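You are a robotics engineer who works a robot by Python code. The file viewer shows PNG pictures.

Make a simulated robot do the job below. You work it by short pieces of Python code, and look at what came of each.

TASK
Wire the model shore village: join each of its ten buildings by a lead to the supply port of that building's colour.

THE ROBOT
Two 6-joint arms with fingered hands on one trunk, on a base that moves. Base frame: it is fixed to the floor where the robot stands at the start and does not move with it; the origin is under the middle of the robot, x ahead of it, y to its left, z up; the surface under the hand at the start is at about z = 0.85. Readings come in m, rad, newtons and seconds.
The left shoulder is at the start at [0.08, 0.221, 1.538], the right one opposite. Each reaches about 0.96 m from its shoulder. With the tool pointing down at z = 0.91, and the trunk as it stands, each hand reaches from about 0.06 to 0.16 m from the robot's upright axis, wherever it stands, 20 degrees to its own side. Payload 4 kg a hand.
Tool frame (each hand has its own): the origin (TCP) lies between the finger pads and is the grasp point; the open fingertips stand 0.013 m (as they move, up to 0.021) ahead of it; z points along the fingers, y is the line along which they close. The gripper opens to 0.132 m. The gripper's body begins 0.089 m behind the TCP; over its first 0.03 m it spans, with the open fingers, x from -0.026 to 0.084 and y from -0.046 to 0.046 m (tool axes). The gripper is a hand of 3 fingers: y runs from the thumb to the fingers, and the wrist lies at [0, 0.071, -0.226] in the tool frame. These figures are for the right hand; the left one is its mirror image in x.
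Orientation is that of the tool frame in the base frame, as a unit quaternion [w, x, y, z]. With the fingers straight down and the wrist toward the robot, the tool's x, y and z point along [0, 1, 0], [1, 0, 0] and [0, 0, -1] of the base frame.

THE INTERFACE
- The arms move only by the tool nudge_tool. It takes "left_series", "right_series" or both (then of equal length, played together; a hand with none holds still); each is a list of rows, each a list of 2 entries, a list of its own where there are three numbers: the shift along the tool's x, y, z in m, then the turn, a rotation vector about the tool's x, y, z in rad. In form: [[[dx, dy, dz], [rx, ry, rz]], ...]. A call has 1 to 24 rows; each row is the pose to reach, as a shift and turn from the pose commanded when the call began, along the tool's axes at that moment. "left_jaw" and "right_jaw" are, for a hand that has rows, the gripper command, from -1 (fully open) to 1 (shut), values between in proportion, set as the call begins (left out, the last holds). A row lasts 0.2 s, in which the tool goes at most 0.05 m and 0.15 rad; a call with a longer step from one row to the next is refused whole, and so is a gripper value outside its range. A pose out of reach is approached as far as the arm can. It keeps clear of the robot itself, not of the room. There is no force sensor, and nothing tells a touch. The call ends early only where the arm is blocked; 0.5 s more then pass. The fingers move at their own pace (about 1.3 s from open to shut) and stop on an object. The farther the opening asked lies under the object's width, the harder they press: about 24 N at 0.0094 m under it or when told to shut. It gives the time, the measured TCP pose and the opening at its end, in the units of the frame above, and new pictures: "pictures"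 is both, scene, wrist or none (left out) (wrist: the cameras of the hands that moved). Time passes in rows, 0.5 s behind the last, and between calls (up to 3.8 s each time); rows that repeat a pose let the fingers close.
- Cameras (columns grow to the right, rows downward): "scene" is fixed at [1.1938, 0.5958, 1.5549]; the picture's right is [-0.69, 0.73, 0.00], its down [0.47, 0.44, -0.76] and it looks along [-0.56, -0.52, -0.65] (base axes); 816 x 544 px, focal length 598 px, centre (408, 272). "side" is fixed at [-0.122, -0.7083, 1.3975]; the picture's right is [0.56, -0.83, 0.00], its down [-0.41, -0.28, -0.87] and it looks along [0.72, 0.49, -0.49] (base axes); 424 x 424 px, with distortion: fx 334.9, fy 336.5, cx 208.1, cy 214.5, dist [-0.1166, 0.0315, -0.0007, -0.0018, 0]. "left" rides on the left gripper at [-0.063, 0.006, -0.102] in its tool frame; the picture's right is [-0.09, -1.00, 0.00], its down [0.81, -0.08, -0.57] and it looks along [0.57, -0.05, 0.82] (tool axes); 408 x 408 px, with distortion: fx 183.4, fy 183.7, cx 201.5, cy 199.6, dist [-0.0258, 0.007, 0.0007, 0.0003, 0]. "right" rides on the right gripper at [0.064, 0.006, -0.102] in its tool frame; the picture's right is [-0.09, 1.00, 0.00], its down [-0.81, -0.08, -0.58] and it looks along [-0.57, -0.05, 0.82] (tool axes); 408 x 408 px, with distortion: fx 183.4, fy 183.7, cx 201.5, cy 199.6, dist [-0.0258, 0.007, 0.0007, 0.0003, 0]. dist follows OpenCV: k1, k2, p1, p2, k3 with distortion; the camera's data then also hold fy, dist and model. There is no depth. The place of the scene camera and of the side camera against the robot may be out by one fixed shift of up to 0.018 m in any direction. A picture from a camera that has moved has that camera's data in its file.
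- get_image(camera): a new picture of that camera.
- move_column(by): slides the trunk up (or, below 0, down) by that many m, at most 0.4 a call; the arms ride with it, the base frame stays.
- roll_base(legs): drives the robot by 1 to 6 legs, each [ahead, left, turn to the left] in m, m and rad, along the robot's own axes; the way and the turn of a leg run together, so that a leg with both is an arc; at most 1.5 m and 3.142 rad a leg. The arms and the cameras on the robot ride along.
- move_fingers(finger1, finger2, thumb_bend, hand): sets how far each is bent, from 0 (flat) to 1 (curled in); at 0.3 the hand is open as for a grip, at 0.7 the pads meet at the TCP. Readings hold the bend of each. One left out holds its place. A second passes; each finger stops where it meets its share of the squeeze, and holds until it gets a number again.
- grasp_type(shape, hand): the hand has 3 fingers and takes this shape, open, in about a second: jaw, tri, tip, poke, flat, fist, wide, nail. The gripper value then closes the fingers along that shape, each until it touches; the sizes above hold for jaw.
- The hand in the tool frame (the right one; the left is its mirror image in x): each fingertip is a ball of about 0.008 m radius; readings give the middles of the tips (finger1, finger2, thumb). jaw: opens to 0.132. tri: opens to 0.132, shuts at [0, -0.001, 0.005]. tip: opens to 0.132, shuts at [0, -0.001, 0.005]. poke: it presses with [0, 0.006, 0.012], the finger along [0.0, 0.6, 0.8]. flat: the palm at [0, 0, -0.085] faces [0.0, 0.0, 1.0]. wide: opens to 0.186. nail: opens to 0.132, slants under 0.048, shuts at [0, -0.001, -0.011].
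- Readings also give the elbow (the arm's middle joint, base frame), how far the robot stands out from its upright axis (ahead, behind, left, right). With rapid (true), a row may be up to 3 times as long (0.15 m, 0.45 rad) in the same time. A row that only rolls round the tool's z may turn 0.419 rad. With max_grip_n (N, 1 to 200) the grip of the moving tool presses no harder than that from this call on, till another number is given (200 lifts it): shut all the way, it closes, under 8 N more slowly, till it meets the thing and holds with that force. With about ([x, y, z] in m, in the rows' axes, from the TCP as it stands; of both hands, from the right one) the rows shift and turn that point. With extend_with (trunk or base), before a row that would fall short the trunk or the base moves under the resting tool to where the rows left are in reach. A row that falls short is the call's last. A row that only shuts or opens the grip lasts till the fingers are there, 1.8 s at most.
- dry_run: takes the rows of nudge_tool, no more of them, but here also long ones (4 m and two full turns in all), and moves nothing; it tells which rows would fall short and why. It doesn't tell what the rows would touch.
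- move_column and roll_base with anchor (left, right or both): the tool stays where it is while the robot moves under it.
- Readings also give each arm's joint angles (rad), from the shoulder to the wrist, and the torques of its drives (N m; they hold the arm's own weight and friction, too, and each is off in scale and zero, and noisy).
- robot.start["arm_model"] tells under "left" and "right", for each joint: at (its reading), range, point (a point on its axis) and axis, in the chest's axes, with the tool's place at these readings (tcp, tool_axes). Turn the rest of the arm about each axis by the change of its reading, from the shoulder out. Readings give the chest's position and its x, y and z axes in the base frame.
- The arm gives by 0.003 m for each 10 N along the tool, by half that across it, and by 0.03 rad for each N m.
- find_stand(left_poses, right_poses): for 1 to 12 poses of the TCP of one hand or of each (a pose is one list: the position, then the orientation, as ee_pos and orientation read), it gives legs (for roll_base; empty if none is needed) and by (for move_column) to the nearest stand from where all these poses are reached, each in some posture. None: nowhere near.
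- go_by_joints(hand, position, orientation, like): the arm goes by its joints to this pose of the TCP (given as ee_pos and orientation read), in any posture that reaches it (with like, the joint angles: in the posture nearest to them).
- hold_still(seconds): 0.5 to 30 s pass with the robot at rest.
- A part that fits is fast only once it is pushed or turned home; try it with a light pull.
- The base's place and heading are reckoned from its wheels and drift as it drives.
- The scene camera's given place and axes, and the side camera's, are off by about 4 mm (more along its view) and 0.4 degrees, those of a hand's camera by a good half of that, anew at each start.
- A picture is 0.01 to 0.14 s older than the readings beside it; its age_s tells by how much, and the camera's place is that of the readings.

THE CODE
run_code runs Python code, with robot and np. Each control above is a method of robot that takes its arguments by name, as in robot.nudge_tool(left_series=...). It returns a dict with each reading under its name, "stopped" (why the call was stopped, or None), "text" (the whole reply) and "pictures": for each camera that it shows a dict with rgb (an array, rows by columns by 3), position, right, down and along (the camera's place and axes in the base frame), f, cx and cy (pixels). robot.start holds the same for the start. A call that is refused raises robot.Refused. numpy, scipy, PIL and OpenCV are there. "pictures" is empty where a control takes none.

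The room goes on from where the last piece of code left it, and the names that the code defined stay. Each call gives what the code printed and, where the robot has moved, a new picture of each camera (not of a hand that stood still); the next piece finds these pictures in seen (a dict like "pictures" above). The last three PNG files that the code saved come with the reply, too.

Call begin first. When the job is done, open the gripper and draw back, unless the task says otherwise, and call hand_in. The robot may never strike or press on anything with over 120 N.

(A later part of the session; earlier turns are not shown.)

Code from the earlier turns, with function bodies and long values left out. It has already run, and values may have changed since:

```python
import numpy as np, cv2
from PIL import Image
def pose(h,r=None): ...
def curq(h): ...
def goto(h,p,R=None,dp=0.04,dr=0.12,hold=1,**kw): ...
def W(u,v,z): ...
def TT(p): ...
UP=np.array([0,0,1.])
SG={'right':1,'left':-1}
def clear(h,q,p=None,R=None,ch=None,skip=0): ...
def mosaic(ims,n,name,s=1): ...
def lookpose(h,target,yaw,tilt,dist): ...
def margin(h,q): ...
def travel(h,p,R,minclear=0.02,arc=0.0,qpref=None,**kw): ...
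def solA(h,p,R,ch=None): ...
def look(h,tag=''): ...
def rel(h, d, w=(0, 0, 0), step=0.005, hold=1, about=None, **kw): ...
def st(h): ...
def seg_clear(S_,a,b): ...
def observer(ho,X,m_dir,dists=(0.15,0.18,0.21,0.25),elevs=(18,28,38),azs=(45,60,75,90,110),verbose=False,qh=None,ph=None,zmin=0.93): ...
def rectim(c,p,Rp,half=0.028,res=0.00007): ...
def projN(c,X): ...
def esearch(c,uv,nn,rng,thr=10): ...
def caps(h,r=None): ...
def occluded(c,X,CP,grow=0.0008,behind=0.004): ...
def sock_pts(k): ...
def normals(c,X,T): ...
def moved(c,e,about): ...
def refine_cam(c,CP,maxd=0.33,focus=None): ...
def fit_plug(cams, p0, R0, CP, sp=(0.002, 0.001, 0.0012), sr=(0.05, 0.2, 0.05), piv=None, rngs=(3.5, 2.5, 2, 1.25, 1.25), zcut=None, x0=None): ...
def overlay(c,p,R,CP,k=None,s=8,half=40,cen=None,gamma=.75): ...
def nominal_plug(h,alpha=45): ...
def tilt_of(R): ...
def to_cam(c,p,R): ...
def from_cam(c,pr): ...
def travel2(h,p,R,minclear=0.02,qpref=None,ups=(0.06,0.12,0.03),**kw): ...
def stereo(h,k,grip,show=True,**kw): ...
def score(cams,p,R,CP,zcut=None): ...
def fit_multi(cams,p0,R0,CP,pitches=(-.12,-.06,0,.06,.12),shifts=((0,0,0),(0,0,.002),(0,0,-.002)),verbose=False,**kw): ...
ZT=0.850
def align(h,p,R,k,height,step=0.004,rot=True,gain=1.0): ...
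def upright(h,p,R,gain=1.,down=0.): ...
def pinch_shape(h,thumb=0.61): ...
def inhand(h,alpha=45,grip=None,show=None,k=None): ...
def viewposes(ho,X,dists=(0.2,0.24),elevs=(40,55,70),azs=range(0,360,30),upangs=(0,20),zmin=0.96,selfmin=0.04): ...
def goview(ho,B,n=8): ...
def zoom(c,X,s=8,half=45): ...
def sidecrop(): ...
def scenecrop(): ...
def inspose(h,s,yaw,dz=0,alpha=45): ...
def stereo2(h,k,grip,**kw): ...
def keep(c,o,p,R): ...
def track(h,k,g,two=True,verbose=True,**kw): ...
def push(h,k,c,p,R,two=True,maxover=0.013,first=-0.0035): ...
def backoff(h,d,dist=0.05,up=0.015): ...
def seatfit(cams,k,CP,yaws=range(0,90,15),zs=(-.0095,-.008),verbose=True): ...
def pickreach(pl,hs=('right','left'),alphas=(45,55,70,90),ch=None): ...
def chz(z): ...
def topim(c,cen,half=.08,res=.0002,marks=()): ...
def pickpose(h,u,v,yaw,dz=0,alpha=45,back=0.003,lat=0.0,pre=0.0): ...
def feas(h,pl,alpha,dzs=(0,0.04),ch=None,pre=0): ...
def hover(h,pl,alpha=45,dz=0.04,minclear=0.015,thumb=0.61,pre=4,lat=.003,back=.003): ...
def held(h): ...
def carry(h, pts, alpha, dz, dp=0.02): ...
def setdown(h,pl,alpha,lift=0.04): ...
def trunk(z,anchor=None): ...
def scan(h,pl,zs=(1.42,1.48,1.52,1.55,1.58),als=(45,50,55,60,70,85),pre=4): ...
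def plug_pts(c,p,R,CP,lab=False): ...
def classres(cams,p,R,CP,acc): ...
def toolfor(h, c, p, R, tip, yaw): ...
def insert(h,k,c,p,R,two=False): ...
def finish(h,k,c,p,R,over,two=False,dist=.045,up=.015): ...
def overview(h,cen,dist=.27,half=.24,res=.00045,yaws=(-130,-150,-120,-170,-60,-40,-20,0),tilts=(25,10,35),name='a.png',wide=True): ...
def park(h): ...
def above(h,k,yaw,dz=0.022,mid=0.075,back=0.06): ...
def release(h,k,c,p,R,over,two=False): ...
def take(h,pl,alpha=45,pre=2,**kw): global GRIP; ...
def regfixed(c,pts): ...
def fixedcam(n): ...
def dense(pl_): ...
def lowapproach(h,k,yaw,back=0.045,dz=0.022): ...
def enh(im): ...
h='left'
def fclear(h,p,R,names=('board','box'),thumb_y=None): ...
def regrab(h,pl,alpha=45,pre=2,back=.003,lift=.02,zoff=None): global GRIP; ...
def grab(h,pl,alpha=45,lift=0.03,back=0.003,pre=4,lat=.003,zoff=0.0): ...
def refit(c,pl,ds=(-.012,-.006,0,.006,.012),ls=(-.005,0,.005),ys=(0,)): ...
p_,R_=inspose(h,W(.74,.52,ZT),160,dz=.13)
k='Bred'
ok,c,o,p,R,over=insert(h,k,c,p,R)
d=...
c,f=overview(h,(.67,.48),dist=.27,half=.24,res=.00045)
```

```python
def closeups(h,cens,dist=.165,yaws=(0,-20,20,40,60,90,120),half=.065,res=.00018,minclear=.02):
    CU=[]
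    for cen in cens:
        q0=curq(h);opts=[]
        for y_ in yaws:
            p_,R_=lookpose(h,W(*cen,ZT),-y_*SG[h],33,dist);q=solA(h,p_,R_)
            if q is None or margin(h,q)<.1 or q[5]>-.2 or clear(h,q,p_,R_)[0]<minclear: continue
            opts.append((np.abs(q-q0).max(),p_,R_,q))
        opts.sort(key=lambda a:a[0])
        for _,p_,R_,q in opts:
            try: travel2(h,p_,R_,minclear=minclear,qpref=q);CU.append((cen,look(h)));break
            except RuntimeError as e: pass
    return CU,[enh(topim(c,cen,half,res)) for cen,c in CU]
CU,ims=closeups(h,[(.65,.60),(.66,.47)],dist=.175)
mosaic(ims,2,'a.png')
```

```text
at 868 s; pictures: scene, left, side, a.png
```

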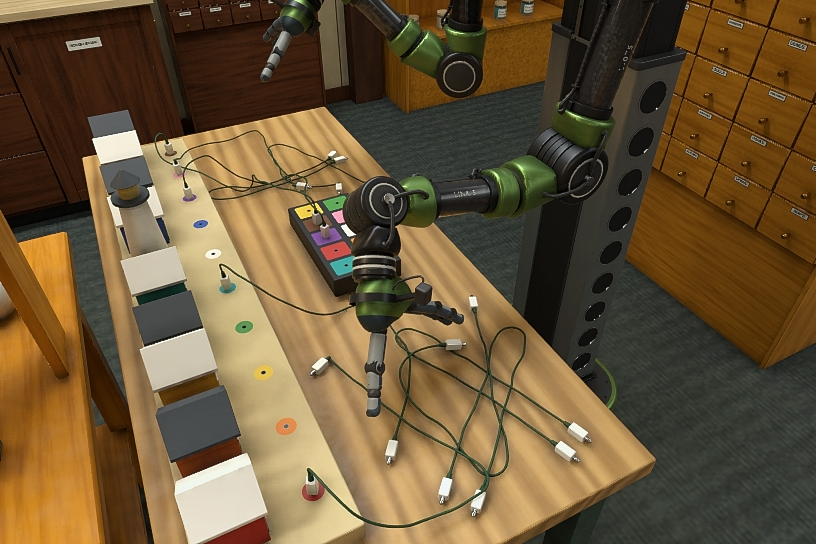

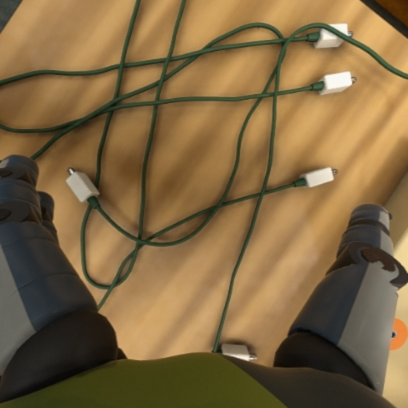

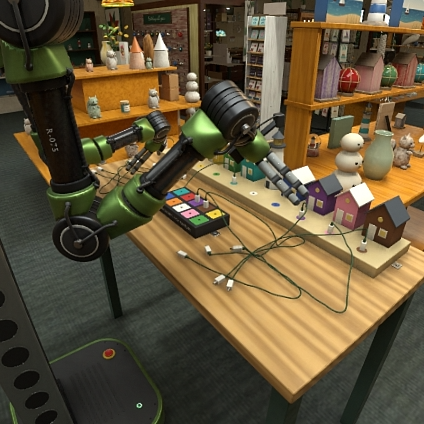

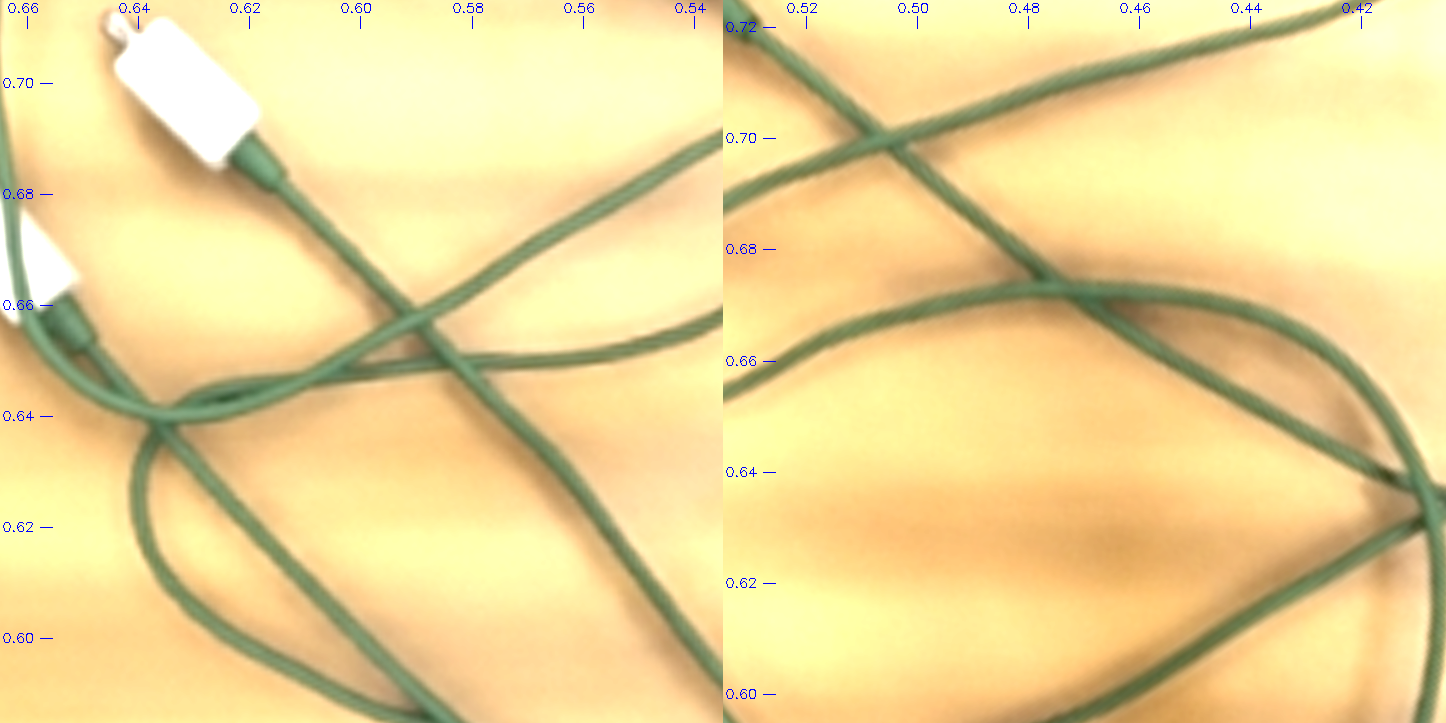

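```python
pl=(.769,.3646,28);scan(h,pl,zs=(1.38,1.44,1.5),als=(45,48,52),pre=2)
rel(h,UP*.05,step=.025);pinch_shape(h,.61)
print(fclear(h,*pickpose(h,*pl,alpha=46,lat=.003,pre=2)))
p_,R_=pickpose(h,*pl,dz=.09,alpha=46);travel2(h,p_,R_,minclear=.04,qpref=solA(h,p_,R_))
take(h,pl,alpha=46,minclear=.01)
```

```text
1.38 [0.7, 0.7, 0.69]
1.44 [0.38, 0.52, 0.71]
1.5 [0.11, 0.23, 0.4]
{'board': (0.0165, 6), 'box': (0.0855, 8)}
hover fit [ 0.7699  0.3667 28.2813] 29 0.14
near fit [ 0.7689  0.3654 28.4003] 38 0.17
last move [ 1.5 -1.8 -3.5] cam-tcp [-0.   0.3 -0.3]
grip [-0.0115, 0.0092, 0.004] [-0.0002, -0.0117, 0.0055] 0.0094
inhand [-0.0017  0.0001 -0.0005  0.0824 -0.0417 -0.0101] score 0.62 [98] tilt [49.7478 28.2916]
at 897 s; pictures: scene, left, side, c.png
```

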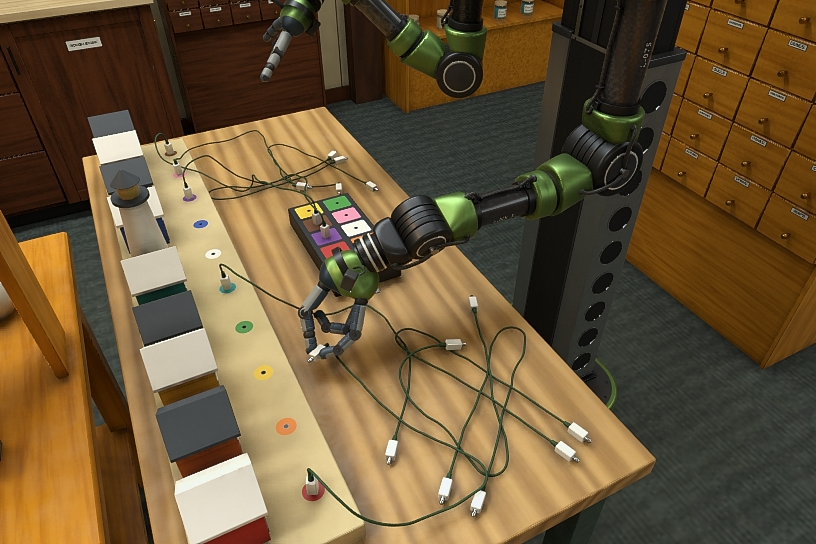

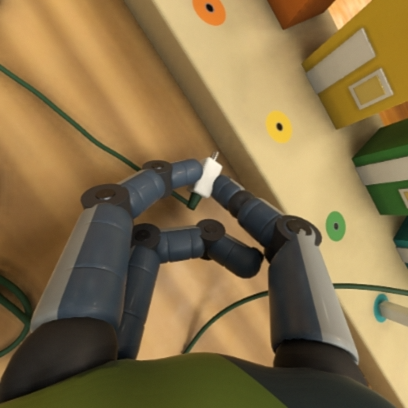

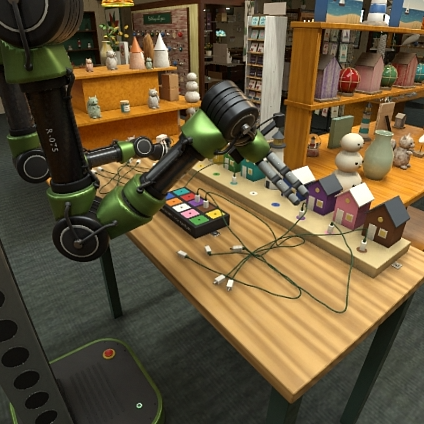

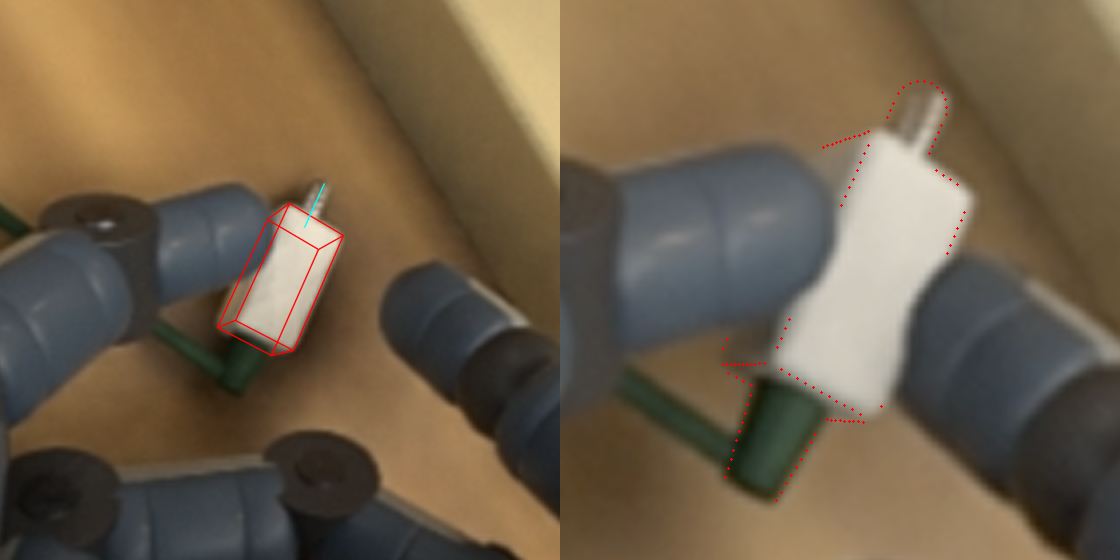

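```python
p_,R_=pickpose(h,.74,.43,30,dz=.22,alpha=40);goto(h,p_,R_,dp=.025);print(curq(h))
trunk(1.55);print(TT(pose(h)[0]),held(h))
```

```text
[ 0.154 -0.105  0.     2.211  0.298 -0.846  2.075]
[0.7328 0.4228 1.1928] True
at 901 s; pictures: scene, right, left, side
```

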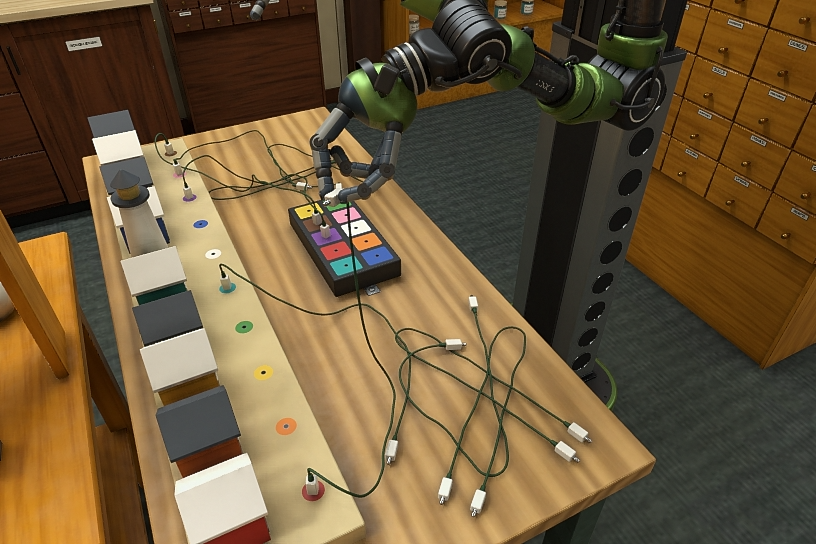

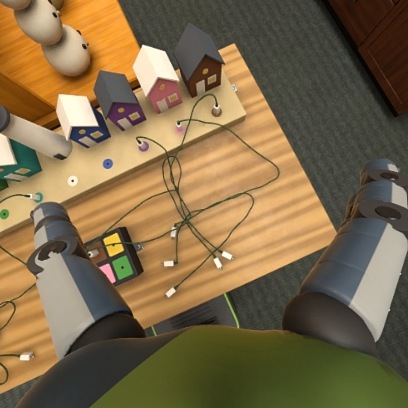

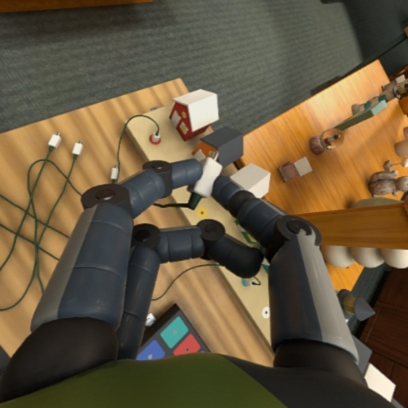

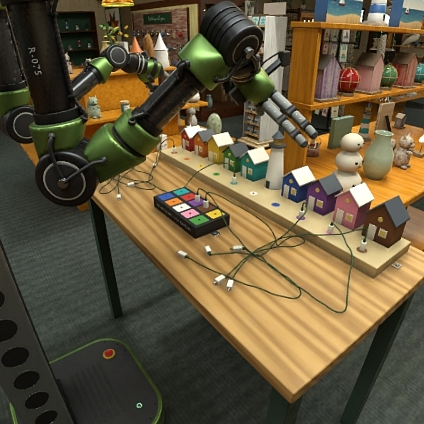

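```python
p_,R_=inspose(h,W(.72,.33,ZT),160,dz=.27);travel(h,p_,R_,qpref=solA(h,p_,R_));print(curq(h),held(h))
p_,R_=inspose(h,W(.66,.21,ZT),160,dz=.17);goto(h,p_,R_,dp=.025);print(curq(h),held(h))
```

```text
[ 0.017 -0.009  0.     2.143 -0.38  -1.543 -1.337] True
[-0.375 -0.197  0.     2.018 -0.578 -1.433 -0.88 ] True
at 912 s; pictures: scene, left, side
```

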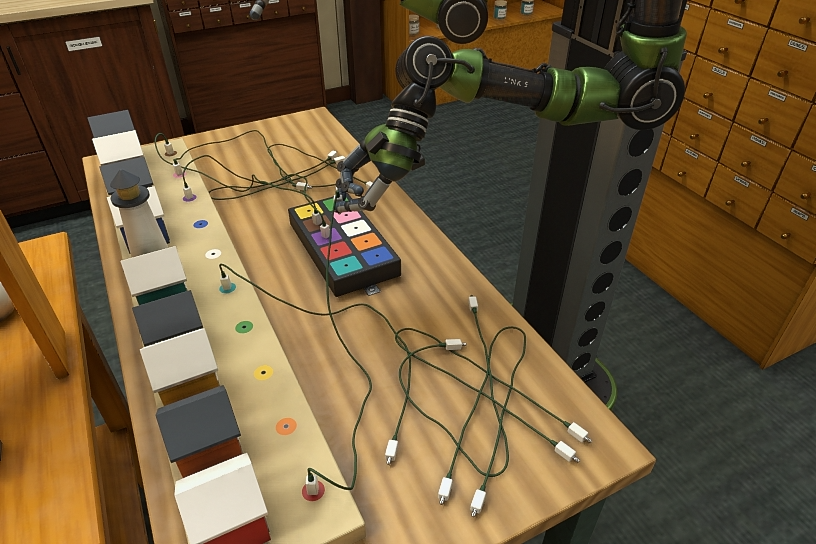

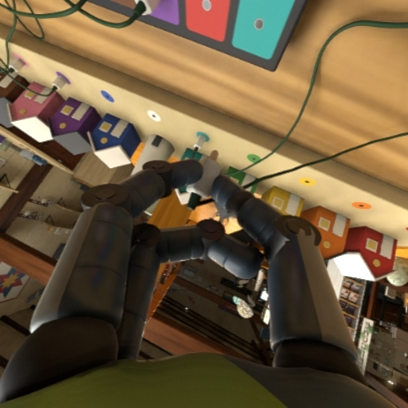

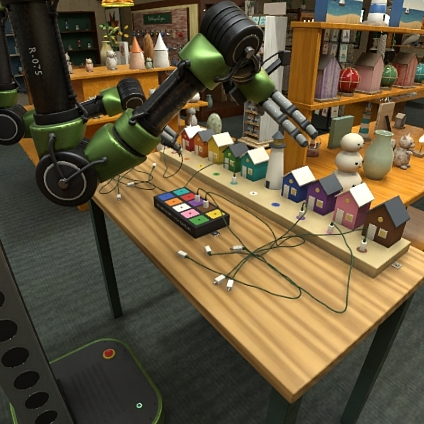

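```python
k='Pred';c,p,R,inf=above(h,k,160,mid=.07,back=.035)
```

```text
inhand [-0.0014  0.0005 -0.001   0.0638 -0.013  -0.0168] score 0.74 [91] tilt [-1.385  -2.1809]
tip [ 5.1652 -3.3431 14.4399] from pick fit [ 4.2166 -3.2409 14.5735] [-4.2792 -2.0199]
at 915 s; pictures: scene, left, side, a.png
```

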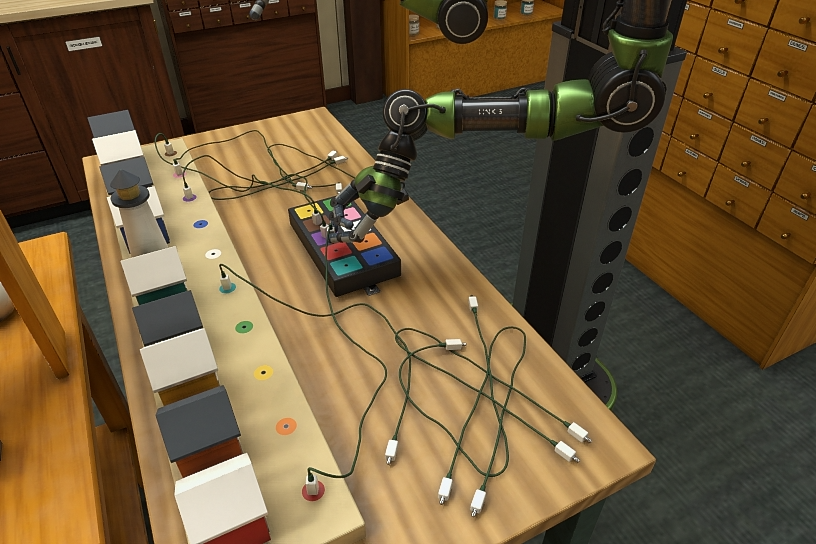

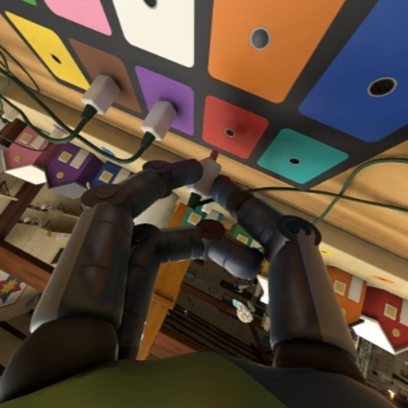

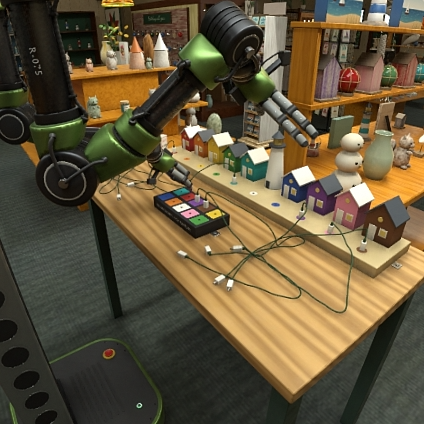

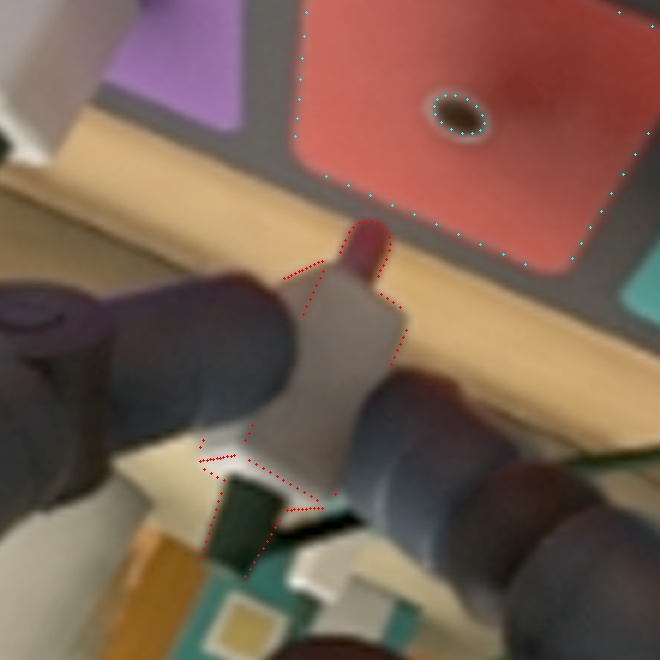

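```python
ok,c,o,p,R,over=insert(h,k,c,p,R)
if ok: d=finish(h,k,c,p,R,over,up=.008)
```

```text
tip [-0.34  0.54  6.8 ] tilt [-0.8  0.2] dx [-0.2  0.   0.   0.1 -0.5  0.3] rms 0.31 tq [ 7.15  6.34 -0.71  0.36]
tip [-0.51 -0.16  1.37] tilt [-0.4  0.1] dx [ 0.1  0.   0.  -0.2  0.4 -0.1] rms 0.28 tq [ 7.72  6.46 -0.56  0.35]
tip [ 0.64  0.01 -2.25] tilt [0.7 0.7] dx [-0.2 -0.1 -0.   0.2  0.6 -0.9] rms 0.34 tq [ 6.9   5.33 -0.2   0.16]
tip [ 1.28 -0.07 -3.81] tilt [1.6 0.7] dx [-0.3  0.1 -0.   0.   0.8 -0.4] rms 0.30 tq [ 6.35  4.54 -0.05  0.11]
tip [ 2.31 -0.21 -4.85] tilt [4.  0.8] dx [-0.3  0.3 -0.  -0.3  2.  -1.2] rms 0.37 tq [5.39 3.11 0.19 0.  ]
tip [ 2.17 -0.06 -8.07] tilt [2.2 1. ] dx [-0.2  0.3  0.  -0.6 -1.7  0.6] rms 0.35 tq [5.53 3.61 0.08 0.07]
tip [ 2.59  0.05 -9.44] tilt [2.  1.1] dx [-0.3 -0.1  0.  -0.8 -0.2 -0. ] rms 0.30 tq [4.98 2.89 0.1  0.04]
seated 6.1
Pred tip [ 0.22  0.11 -9.12] tilt [0.8 0.5] score 0.62 [-9.1, -9.1, -7.0, -6.9]
[0.6542 0.1514 0.91  ] f1 [0.6472 0.1272 0.9072] [-0.0118  0.0222  0.0036] [-1.71  6.73  6.43 -0.17  0.24  0.19]
Pred tip [ 0.17 -0.28 -9.24] tilt [ 0.8 -0.5] score 0.73 [-9.2, -9.2, -9.2, -9.1]
at 925 s; pictures: scene, left, side, a.png, b.png
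```

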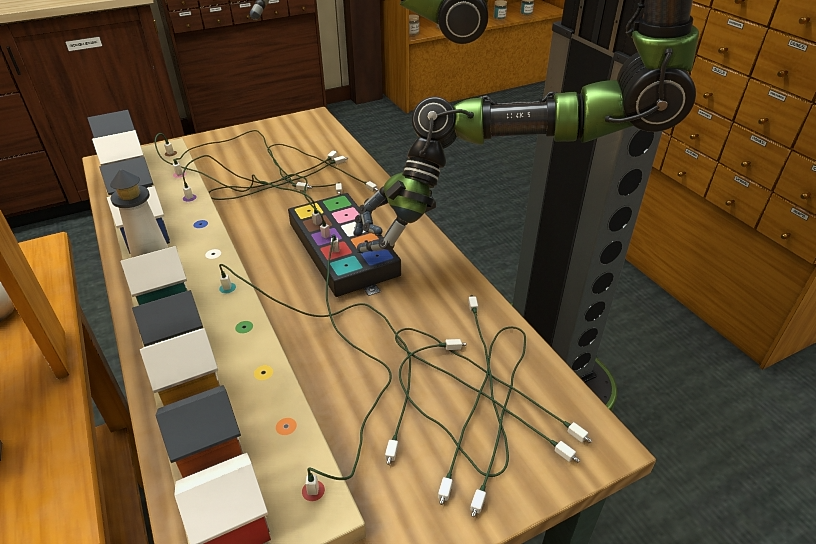

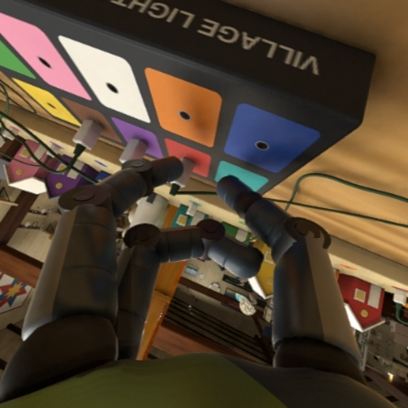

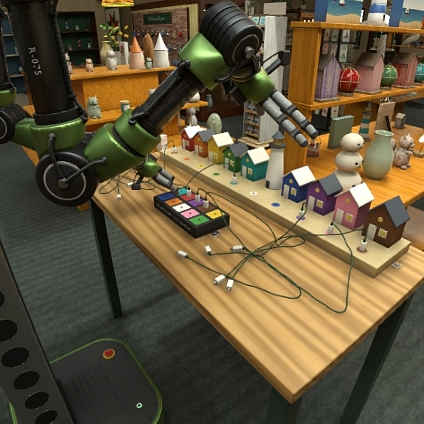

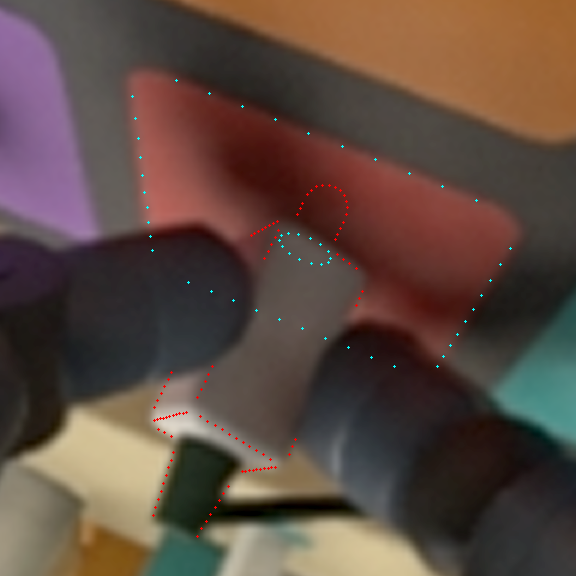

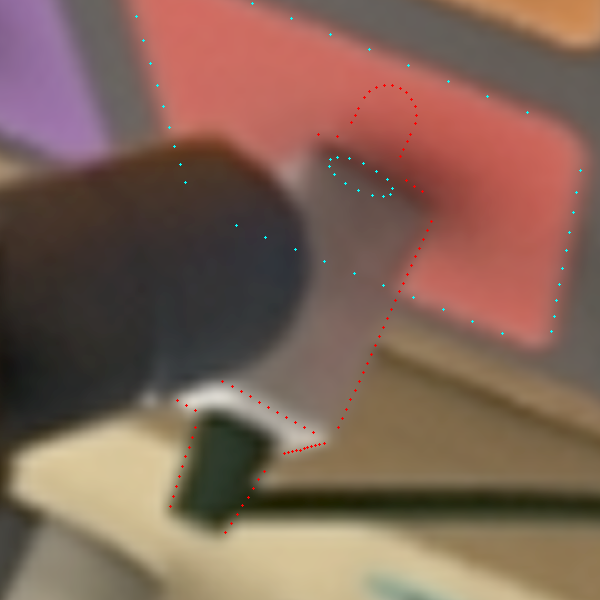

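```python
rel(h,d*.015+UP*.04+W(0,.02,0),step=.015);rel(h,UP*.06+W(.03,.12,0),step=.03)
print('LcR');scan(h,(.697,.632,45),zs=(1.44,1.5,1.55),als=(45,60,70,80,88),pre=0)
for pl in [(.51,.15,-90),(.51,.15,-60),(.52,.22,-60),(.52,.22,-30),(.52,.22,-90)]:
    print(pl,'left');scan('left',pl,zs=(1.5,1.58),als=(45,60,70,80,88),pre=0)
    print(pl,'right');scan('right',pl,zs=(1.40,1.48,1.55),als=(45,50,55,70),pre=2)
print('Lefar');scan(h,(.563,.419,161),zs=(1.44,1.5,1.55,1.58),als=(45,55,70,80,88),pre=0)
print('Lefar tmp');scan(h,(.75,.62,20),zs=(1.44,1.5,1.55,1.58),als=(45,55,70,80,88),pre=0)
```

```text
LcR
1.44 [0.75, 0.92, 0.95, 0.79, 0.68]
1.5 [0.6, 1.03, 1.1, 0.94, 0.83]
1.55 [0.59, 0.82, 1.03, 0.93, 0.79]
(0.51, 0.15, -90) left
1.5 [-0.13, -0.08, -0.06, -0.06, -0.08]
1.58 [0.02, 0.08, 0.11, 0.12, 0.12]
(0.51, 0.15, -90) right
1.4 [-0.02, -0.01, 0.01, 0.07]
1.48 [0.1, 0.11, 0.13, 0.21]
1.55 [-9.0, -9.0, 0.01, 0.35]
(0.51, 0.15, -60) left
1.5 [0.28, 0.36, 0.34, 0.29, 0.23]
1.58 [0.31, 0.4, 0.43, 0.43, 0.38]
(0.51, 0.15, -60) right
1.4 [0.32, 0.33, 0.34, 0.39]
1.48 [0.4, 0.43, 0.45, 0.54]
1.55 [0.49, 0.52, 0.56, 0.68]
(0.52, 0.22, -60) left
1.5 [0.08, 0.14, 0.15, 0.13, 0.09]
1.58 [0.19, 0.27, 0.3, 0.3, 0.28]
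(0.52, 0.22, -60) right
1.4 [0.32, 0.33, 0.34, 0.38]
1.48 [0.41, 0.43, 0.46, 0.53]
1.55 [-9.0, -9.0, 0.47, 0.67]
(0.52, 0.22, -30) left
1.5 [-0.04, 0.23, 0.36, 0.43, 0.44]
1.58 [0.05, 0.25, 0.37, 0.42, 0.42]
(0.52, 0.22, -30) right
1.4 [0.43, 0.39, 0.36, 0.27]
1.48 [0.55, 0.58, 0.57, 0.42]
1.55 [0.55, 0.58, 0.61, 0.58]
(0.52, 0.22, -90) left
1.5 [-0.29, -0.23, -0.21, -0.19, -0.18]
1.58 [-0.11, -0.06, -0.02, 0.01, 0.03]
(0.52, 0.22, -90) right
1.4 [0.01, 0.02, 0.03, 0.07]
1.48 [-9.0, -9.0, 0.08, 0.22]
1.55 [-9.0, -9.0, -9.0, 0.39]
Lefar
1.44 [-0.13, -0.1, -0.03, 0.05, 0.13]
1.5 [-0.02, 0.0, 0.09, 0.17, 0.26]
1.55 [-9.0, 0.12, 0.19, 0.28, 0.37]
1.58 [-9.0, -9.0, 0.26, 0.35, 0.44]
Lefar tmp
1.44 [1.0, 0.9, 0.72, 0.61, 0.54]
1.5 [0.98, 0.99, 0.85, 0.75, 0.65]
1.55 [0.64, 0.73, 0.67, 0.46, -9.0]
1.58 [-9.0, 0.39, 0.26, -9.0, -9.0]
at 928 s; pictures: scene, left, side
```

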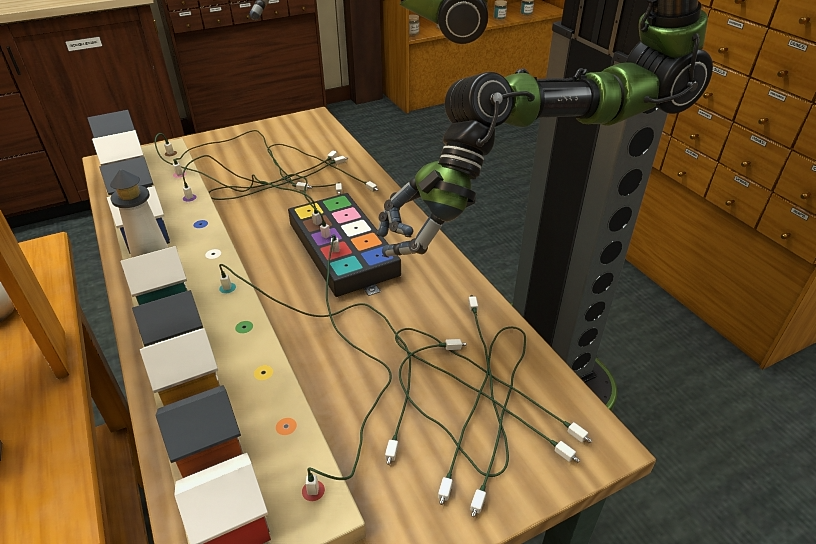

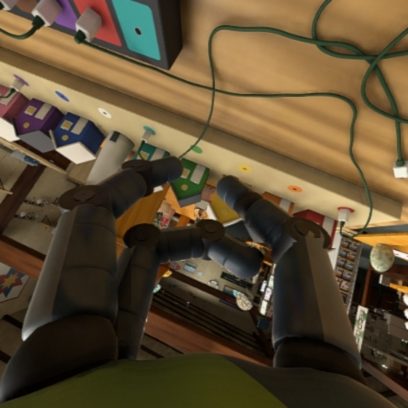

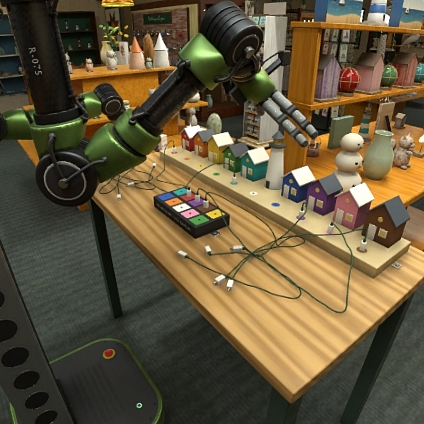

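```python
al=62;pl=(.697,.6316,45.6)
print(fclear(h,*pickpose(h,.505,.165,-62,alpha=al,back=0)))
pinch_shape(h,.62)
p_,R_=pickpose(h,*pl,dz=.10,alpha=al);travel2(h,p_,R_,minclear=.05,qpref=solA(h,p_,R_))
pl,n,e,im=hover(h,pl,alpha=al,thumb=.62,pre=0,lat=.0025,back=0);Image.fromarray(im).save('c.png')
assert n>=24 and e<.3
grab(h,pl,alpha=al,lift=.03,back=0,pre=0,lat=.0025);print(held(h))
```

```text
{'board': (0.2666, 2), 'box': (0.0216, 2)}
near fit [ 0.6981  0.6309 46.4096] 33 0.35
Traceback (most recent call last):
  File "code128", line 6, in <module>
    assert n>=24 and e<.3
           ^^^^^^^^^^^^^^
AssertionError
at 942 s; pictures: scene, left, side, c.png
```

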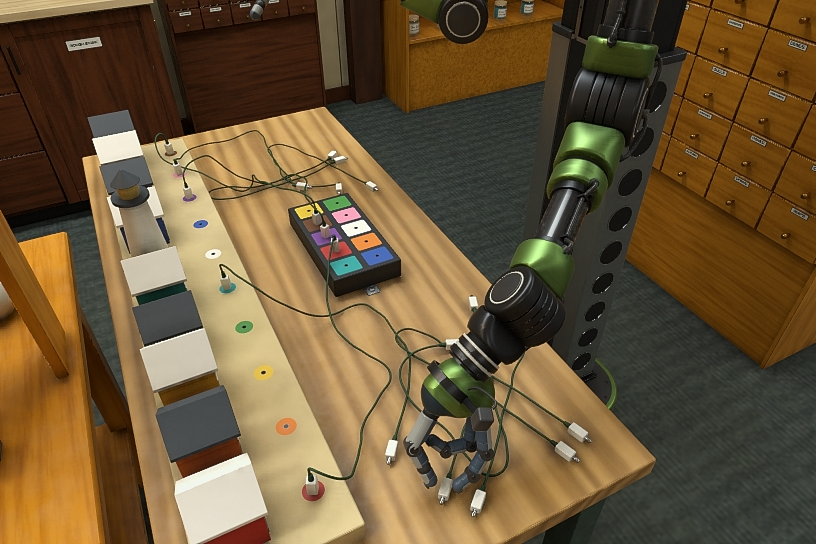

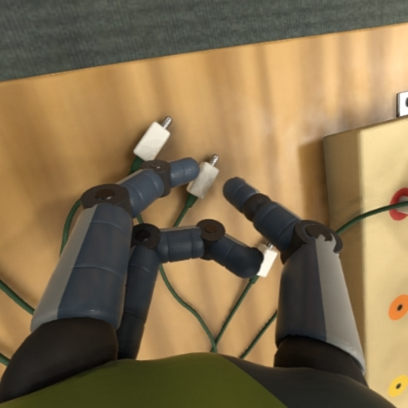

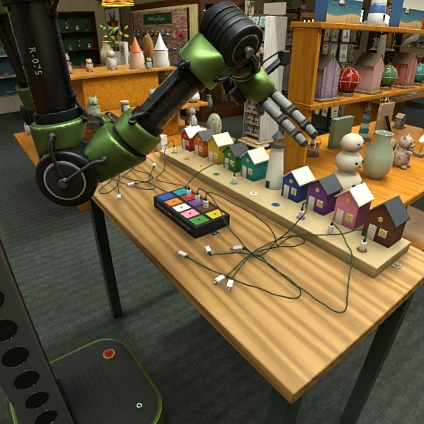

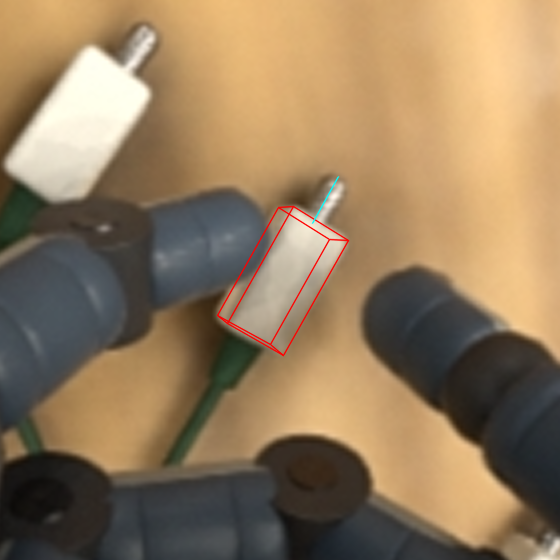

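```python
grab(h,pl,alpha=al,lift=.03,back=0,pre=0,lat=.0025);assert held(h)
carry(h,[(.67,.59,35,.09),(.62,.50,5,.16),(.58,.38,-25,.16),(.53,.26,-50,.10),(.505,.18,-60,.04)],al,.05)
c=look(h);Image.fromarray(topim(c,(.52,.2),.09,.0003)).save('a.png');print(held(h))
```

```text
last move [ 0.8 -1.1 -3.1] cam-tcp [ 0.6 -0.3  0.2]
grip [-0.0117, 0.0099, 0.0047] [-0.0001, -0.0115, 0.0052] 0.0098
True
at 957 s; pictures: scene, left, side, a.png
```

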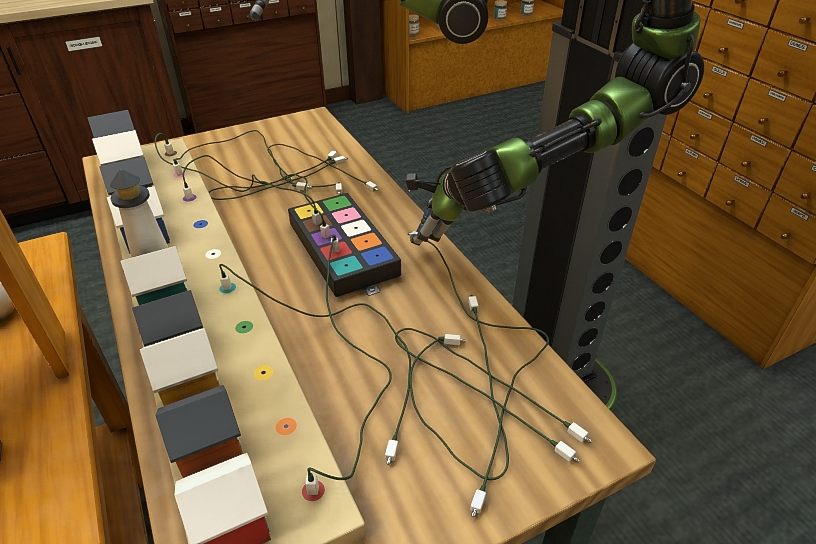

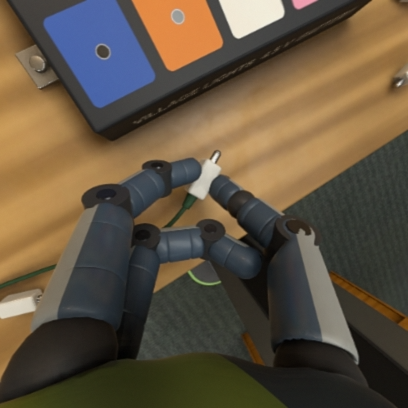

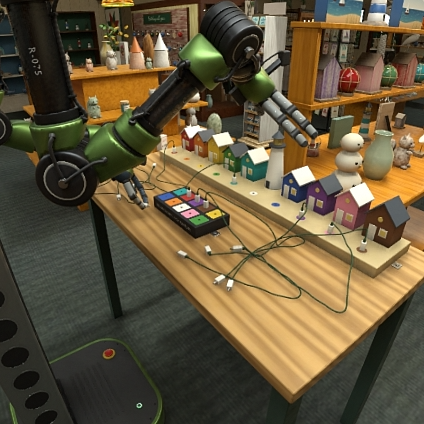

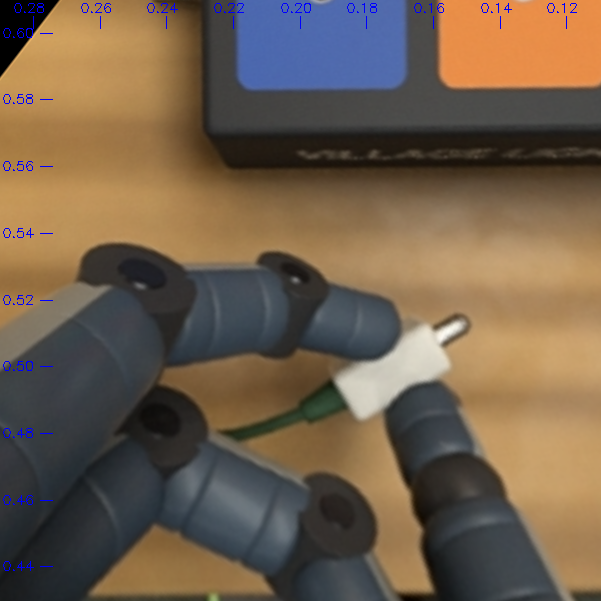

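```python
carry(h,[(.507,.14,-58,.025)],al,.03);setdown(h,(.507,.14,-58),al)
rel(h,UP*.06+W(.02,.05,0),step=.03)
c,f=overview(h,(.60,.45),dist=.28,half=.25,res=.00045)
```

```text
[[   0.4834    0.3469 -118.8064]
 [   0.5609    0.4081  139.9214]
 [   0.7357    0.5495   52.1623]
 [   0.67      0.6654   40.8029]]
at 967 s; pictures: scene, left, side, a.png
```

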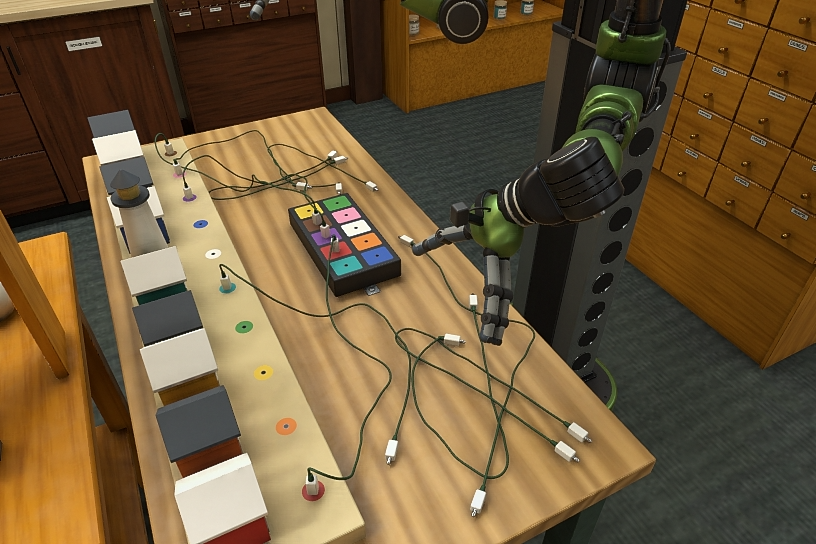

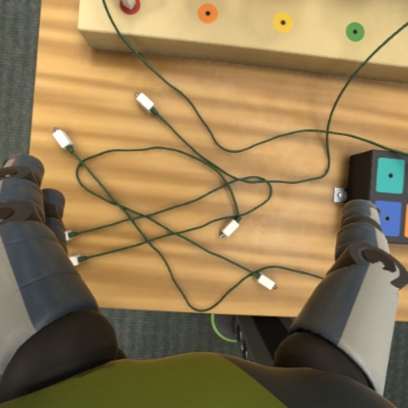

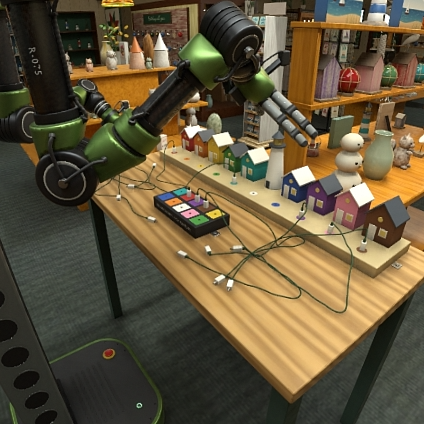

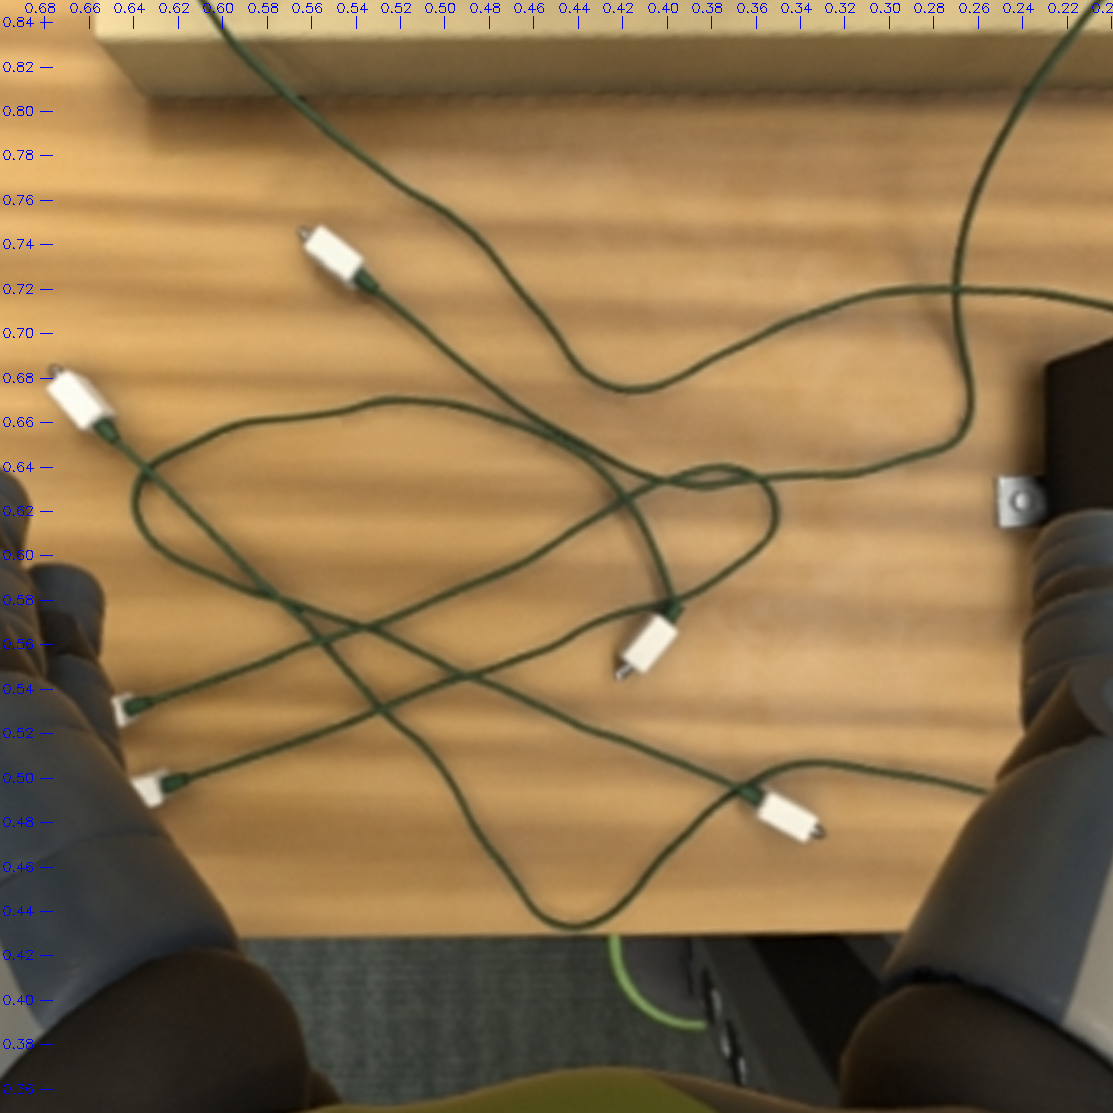

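```python
pl=(.7357,.5495,52);pinch_shape(h,.62)
p_,R_=pickpose(h,*pl,dz=.12,alpha=55);travel2(h,p_,R_,minclear=.05,qpref=solA(h,p_,R_))
trunk(1.42,h);print(curq(h))
take(h,pl,alpha=46,thumb=.62,lat=.0025)
```

```text
[ 0.33   0.04   0.     1.939  0.103 -0.897  2.407]
hover fit [ 0.735   0.5491 52.1864] 29 0.14
near fit [ 0.7358  0.5497 51.8317] 34 0.19
last move [ 1.7 -2.5 -4.2] cam-tcp [-0.1  0.8 -0.7]
grip [-0.0117, 0.01, 0.0035] [0.0005, -0.0117, 0.0049] 0.01
inhand [-0.0007 -0.0006 -0.0022  0.0292 -0.0366 -0.015 ] score 0.78 [107] tilt [35.3743 45.0168]
at 988 s; pictures: scene, right, left, side, c.png
```

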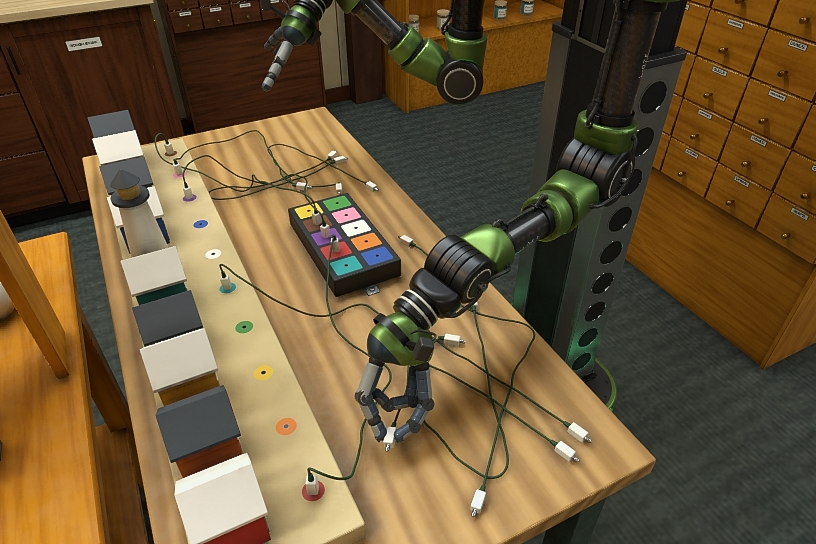

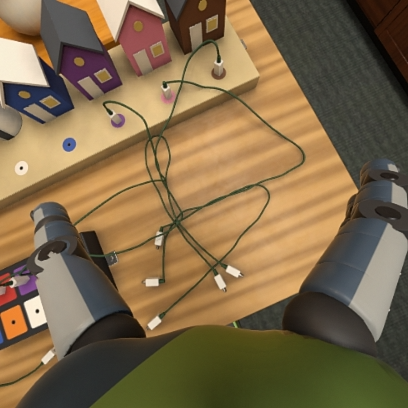

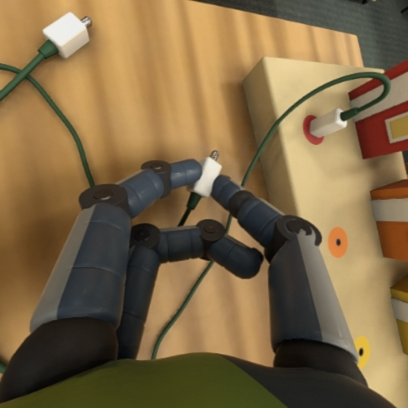

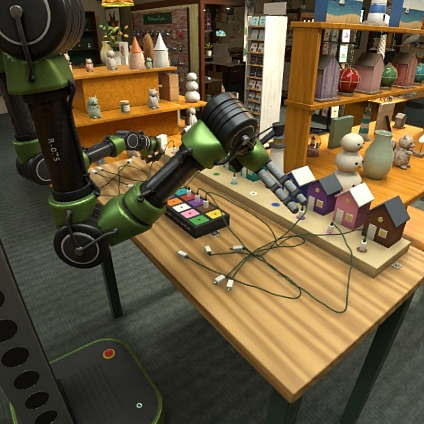

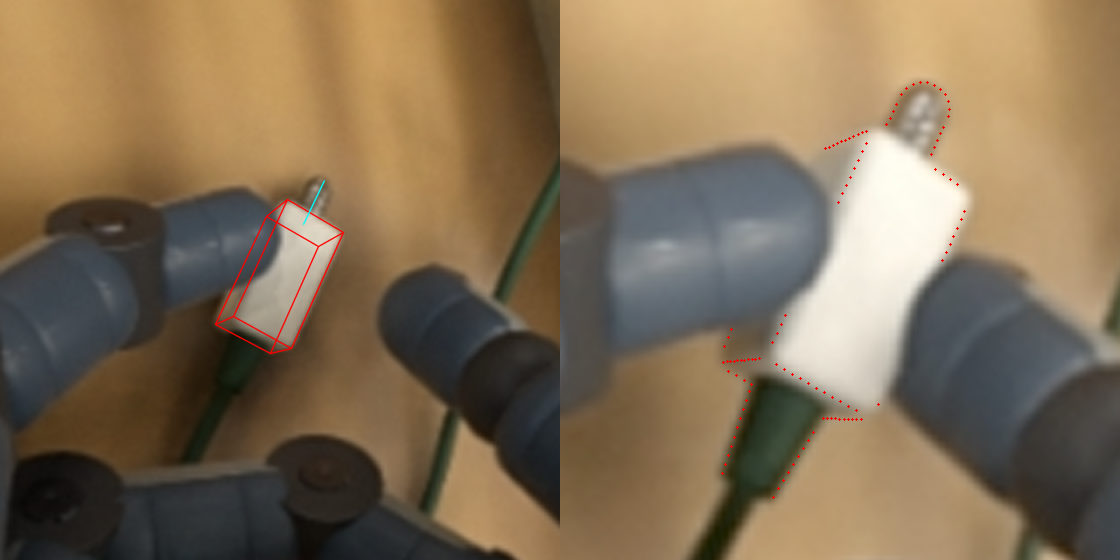

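```python
carry(h,[(.745,.49,40,.06),(.73,.41,25,.09)],46,.05)
trunk(1.52,h)
p_,R_=inspose(h,W(.69,.32,ZT),150,dz=.12);travel(h,p_,R_,qpref=solA(h,p_,R_));print(curq(h),held(h))
```

```text
[ 0.068 -0.166  0.     1.955 -0.274 -1.155 -1.428] True
at 1001 s; pictures: scene, right, left, side
```

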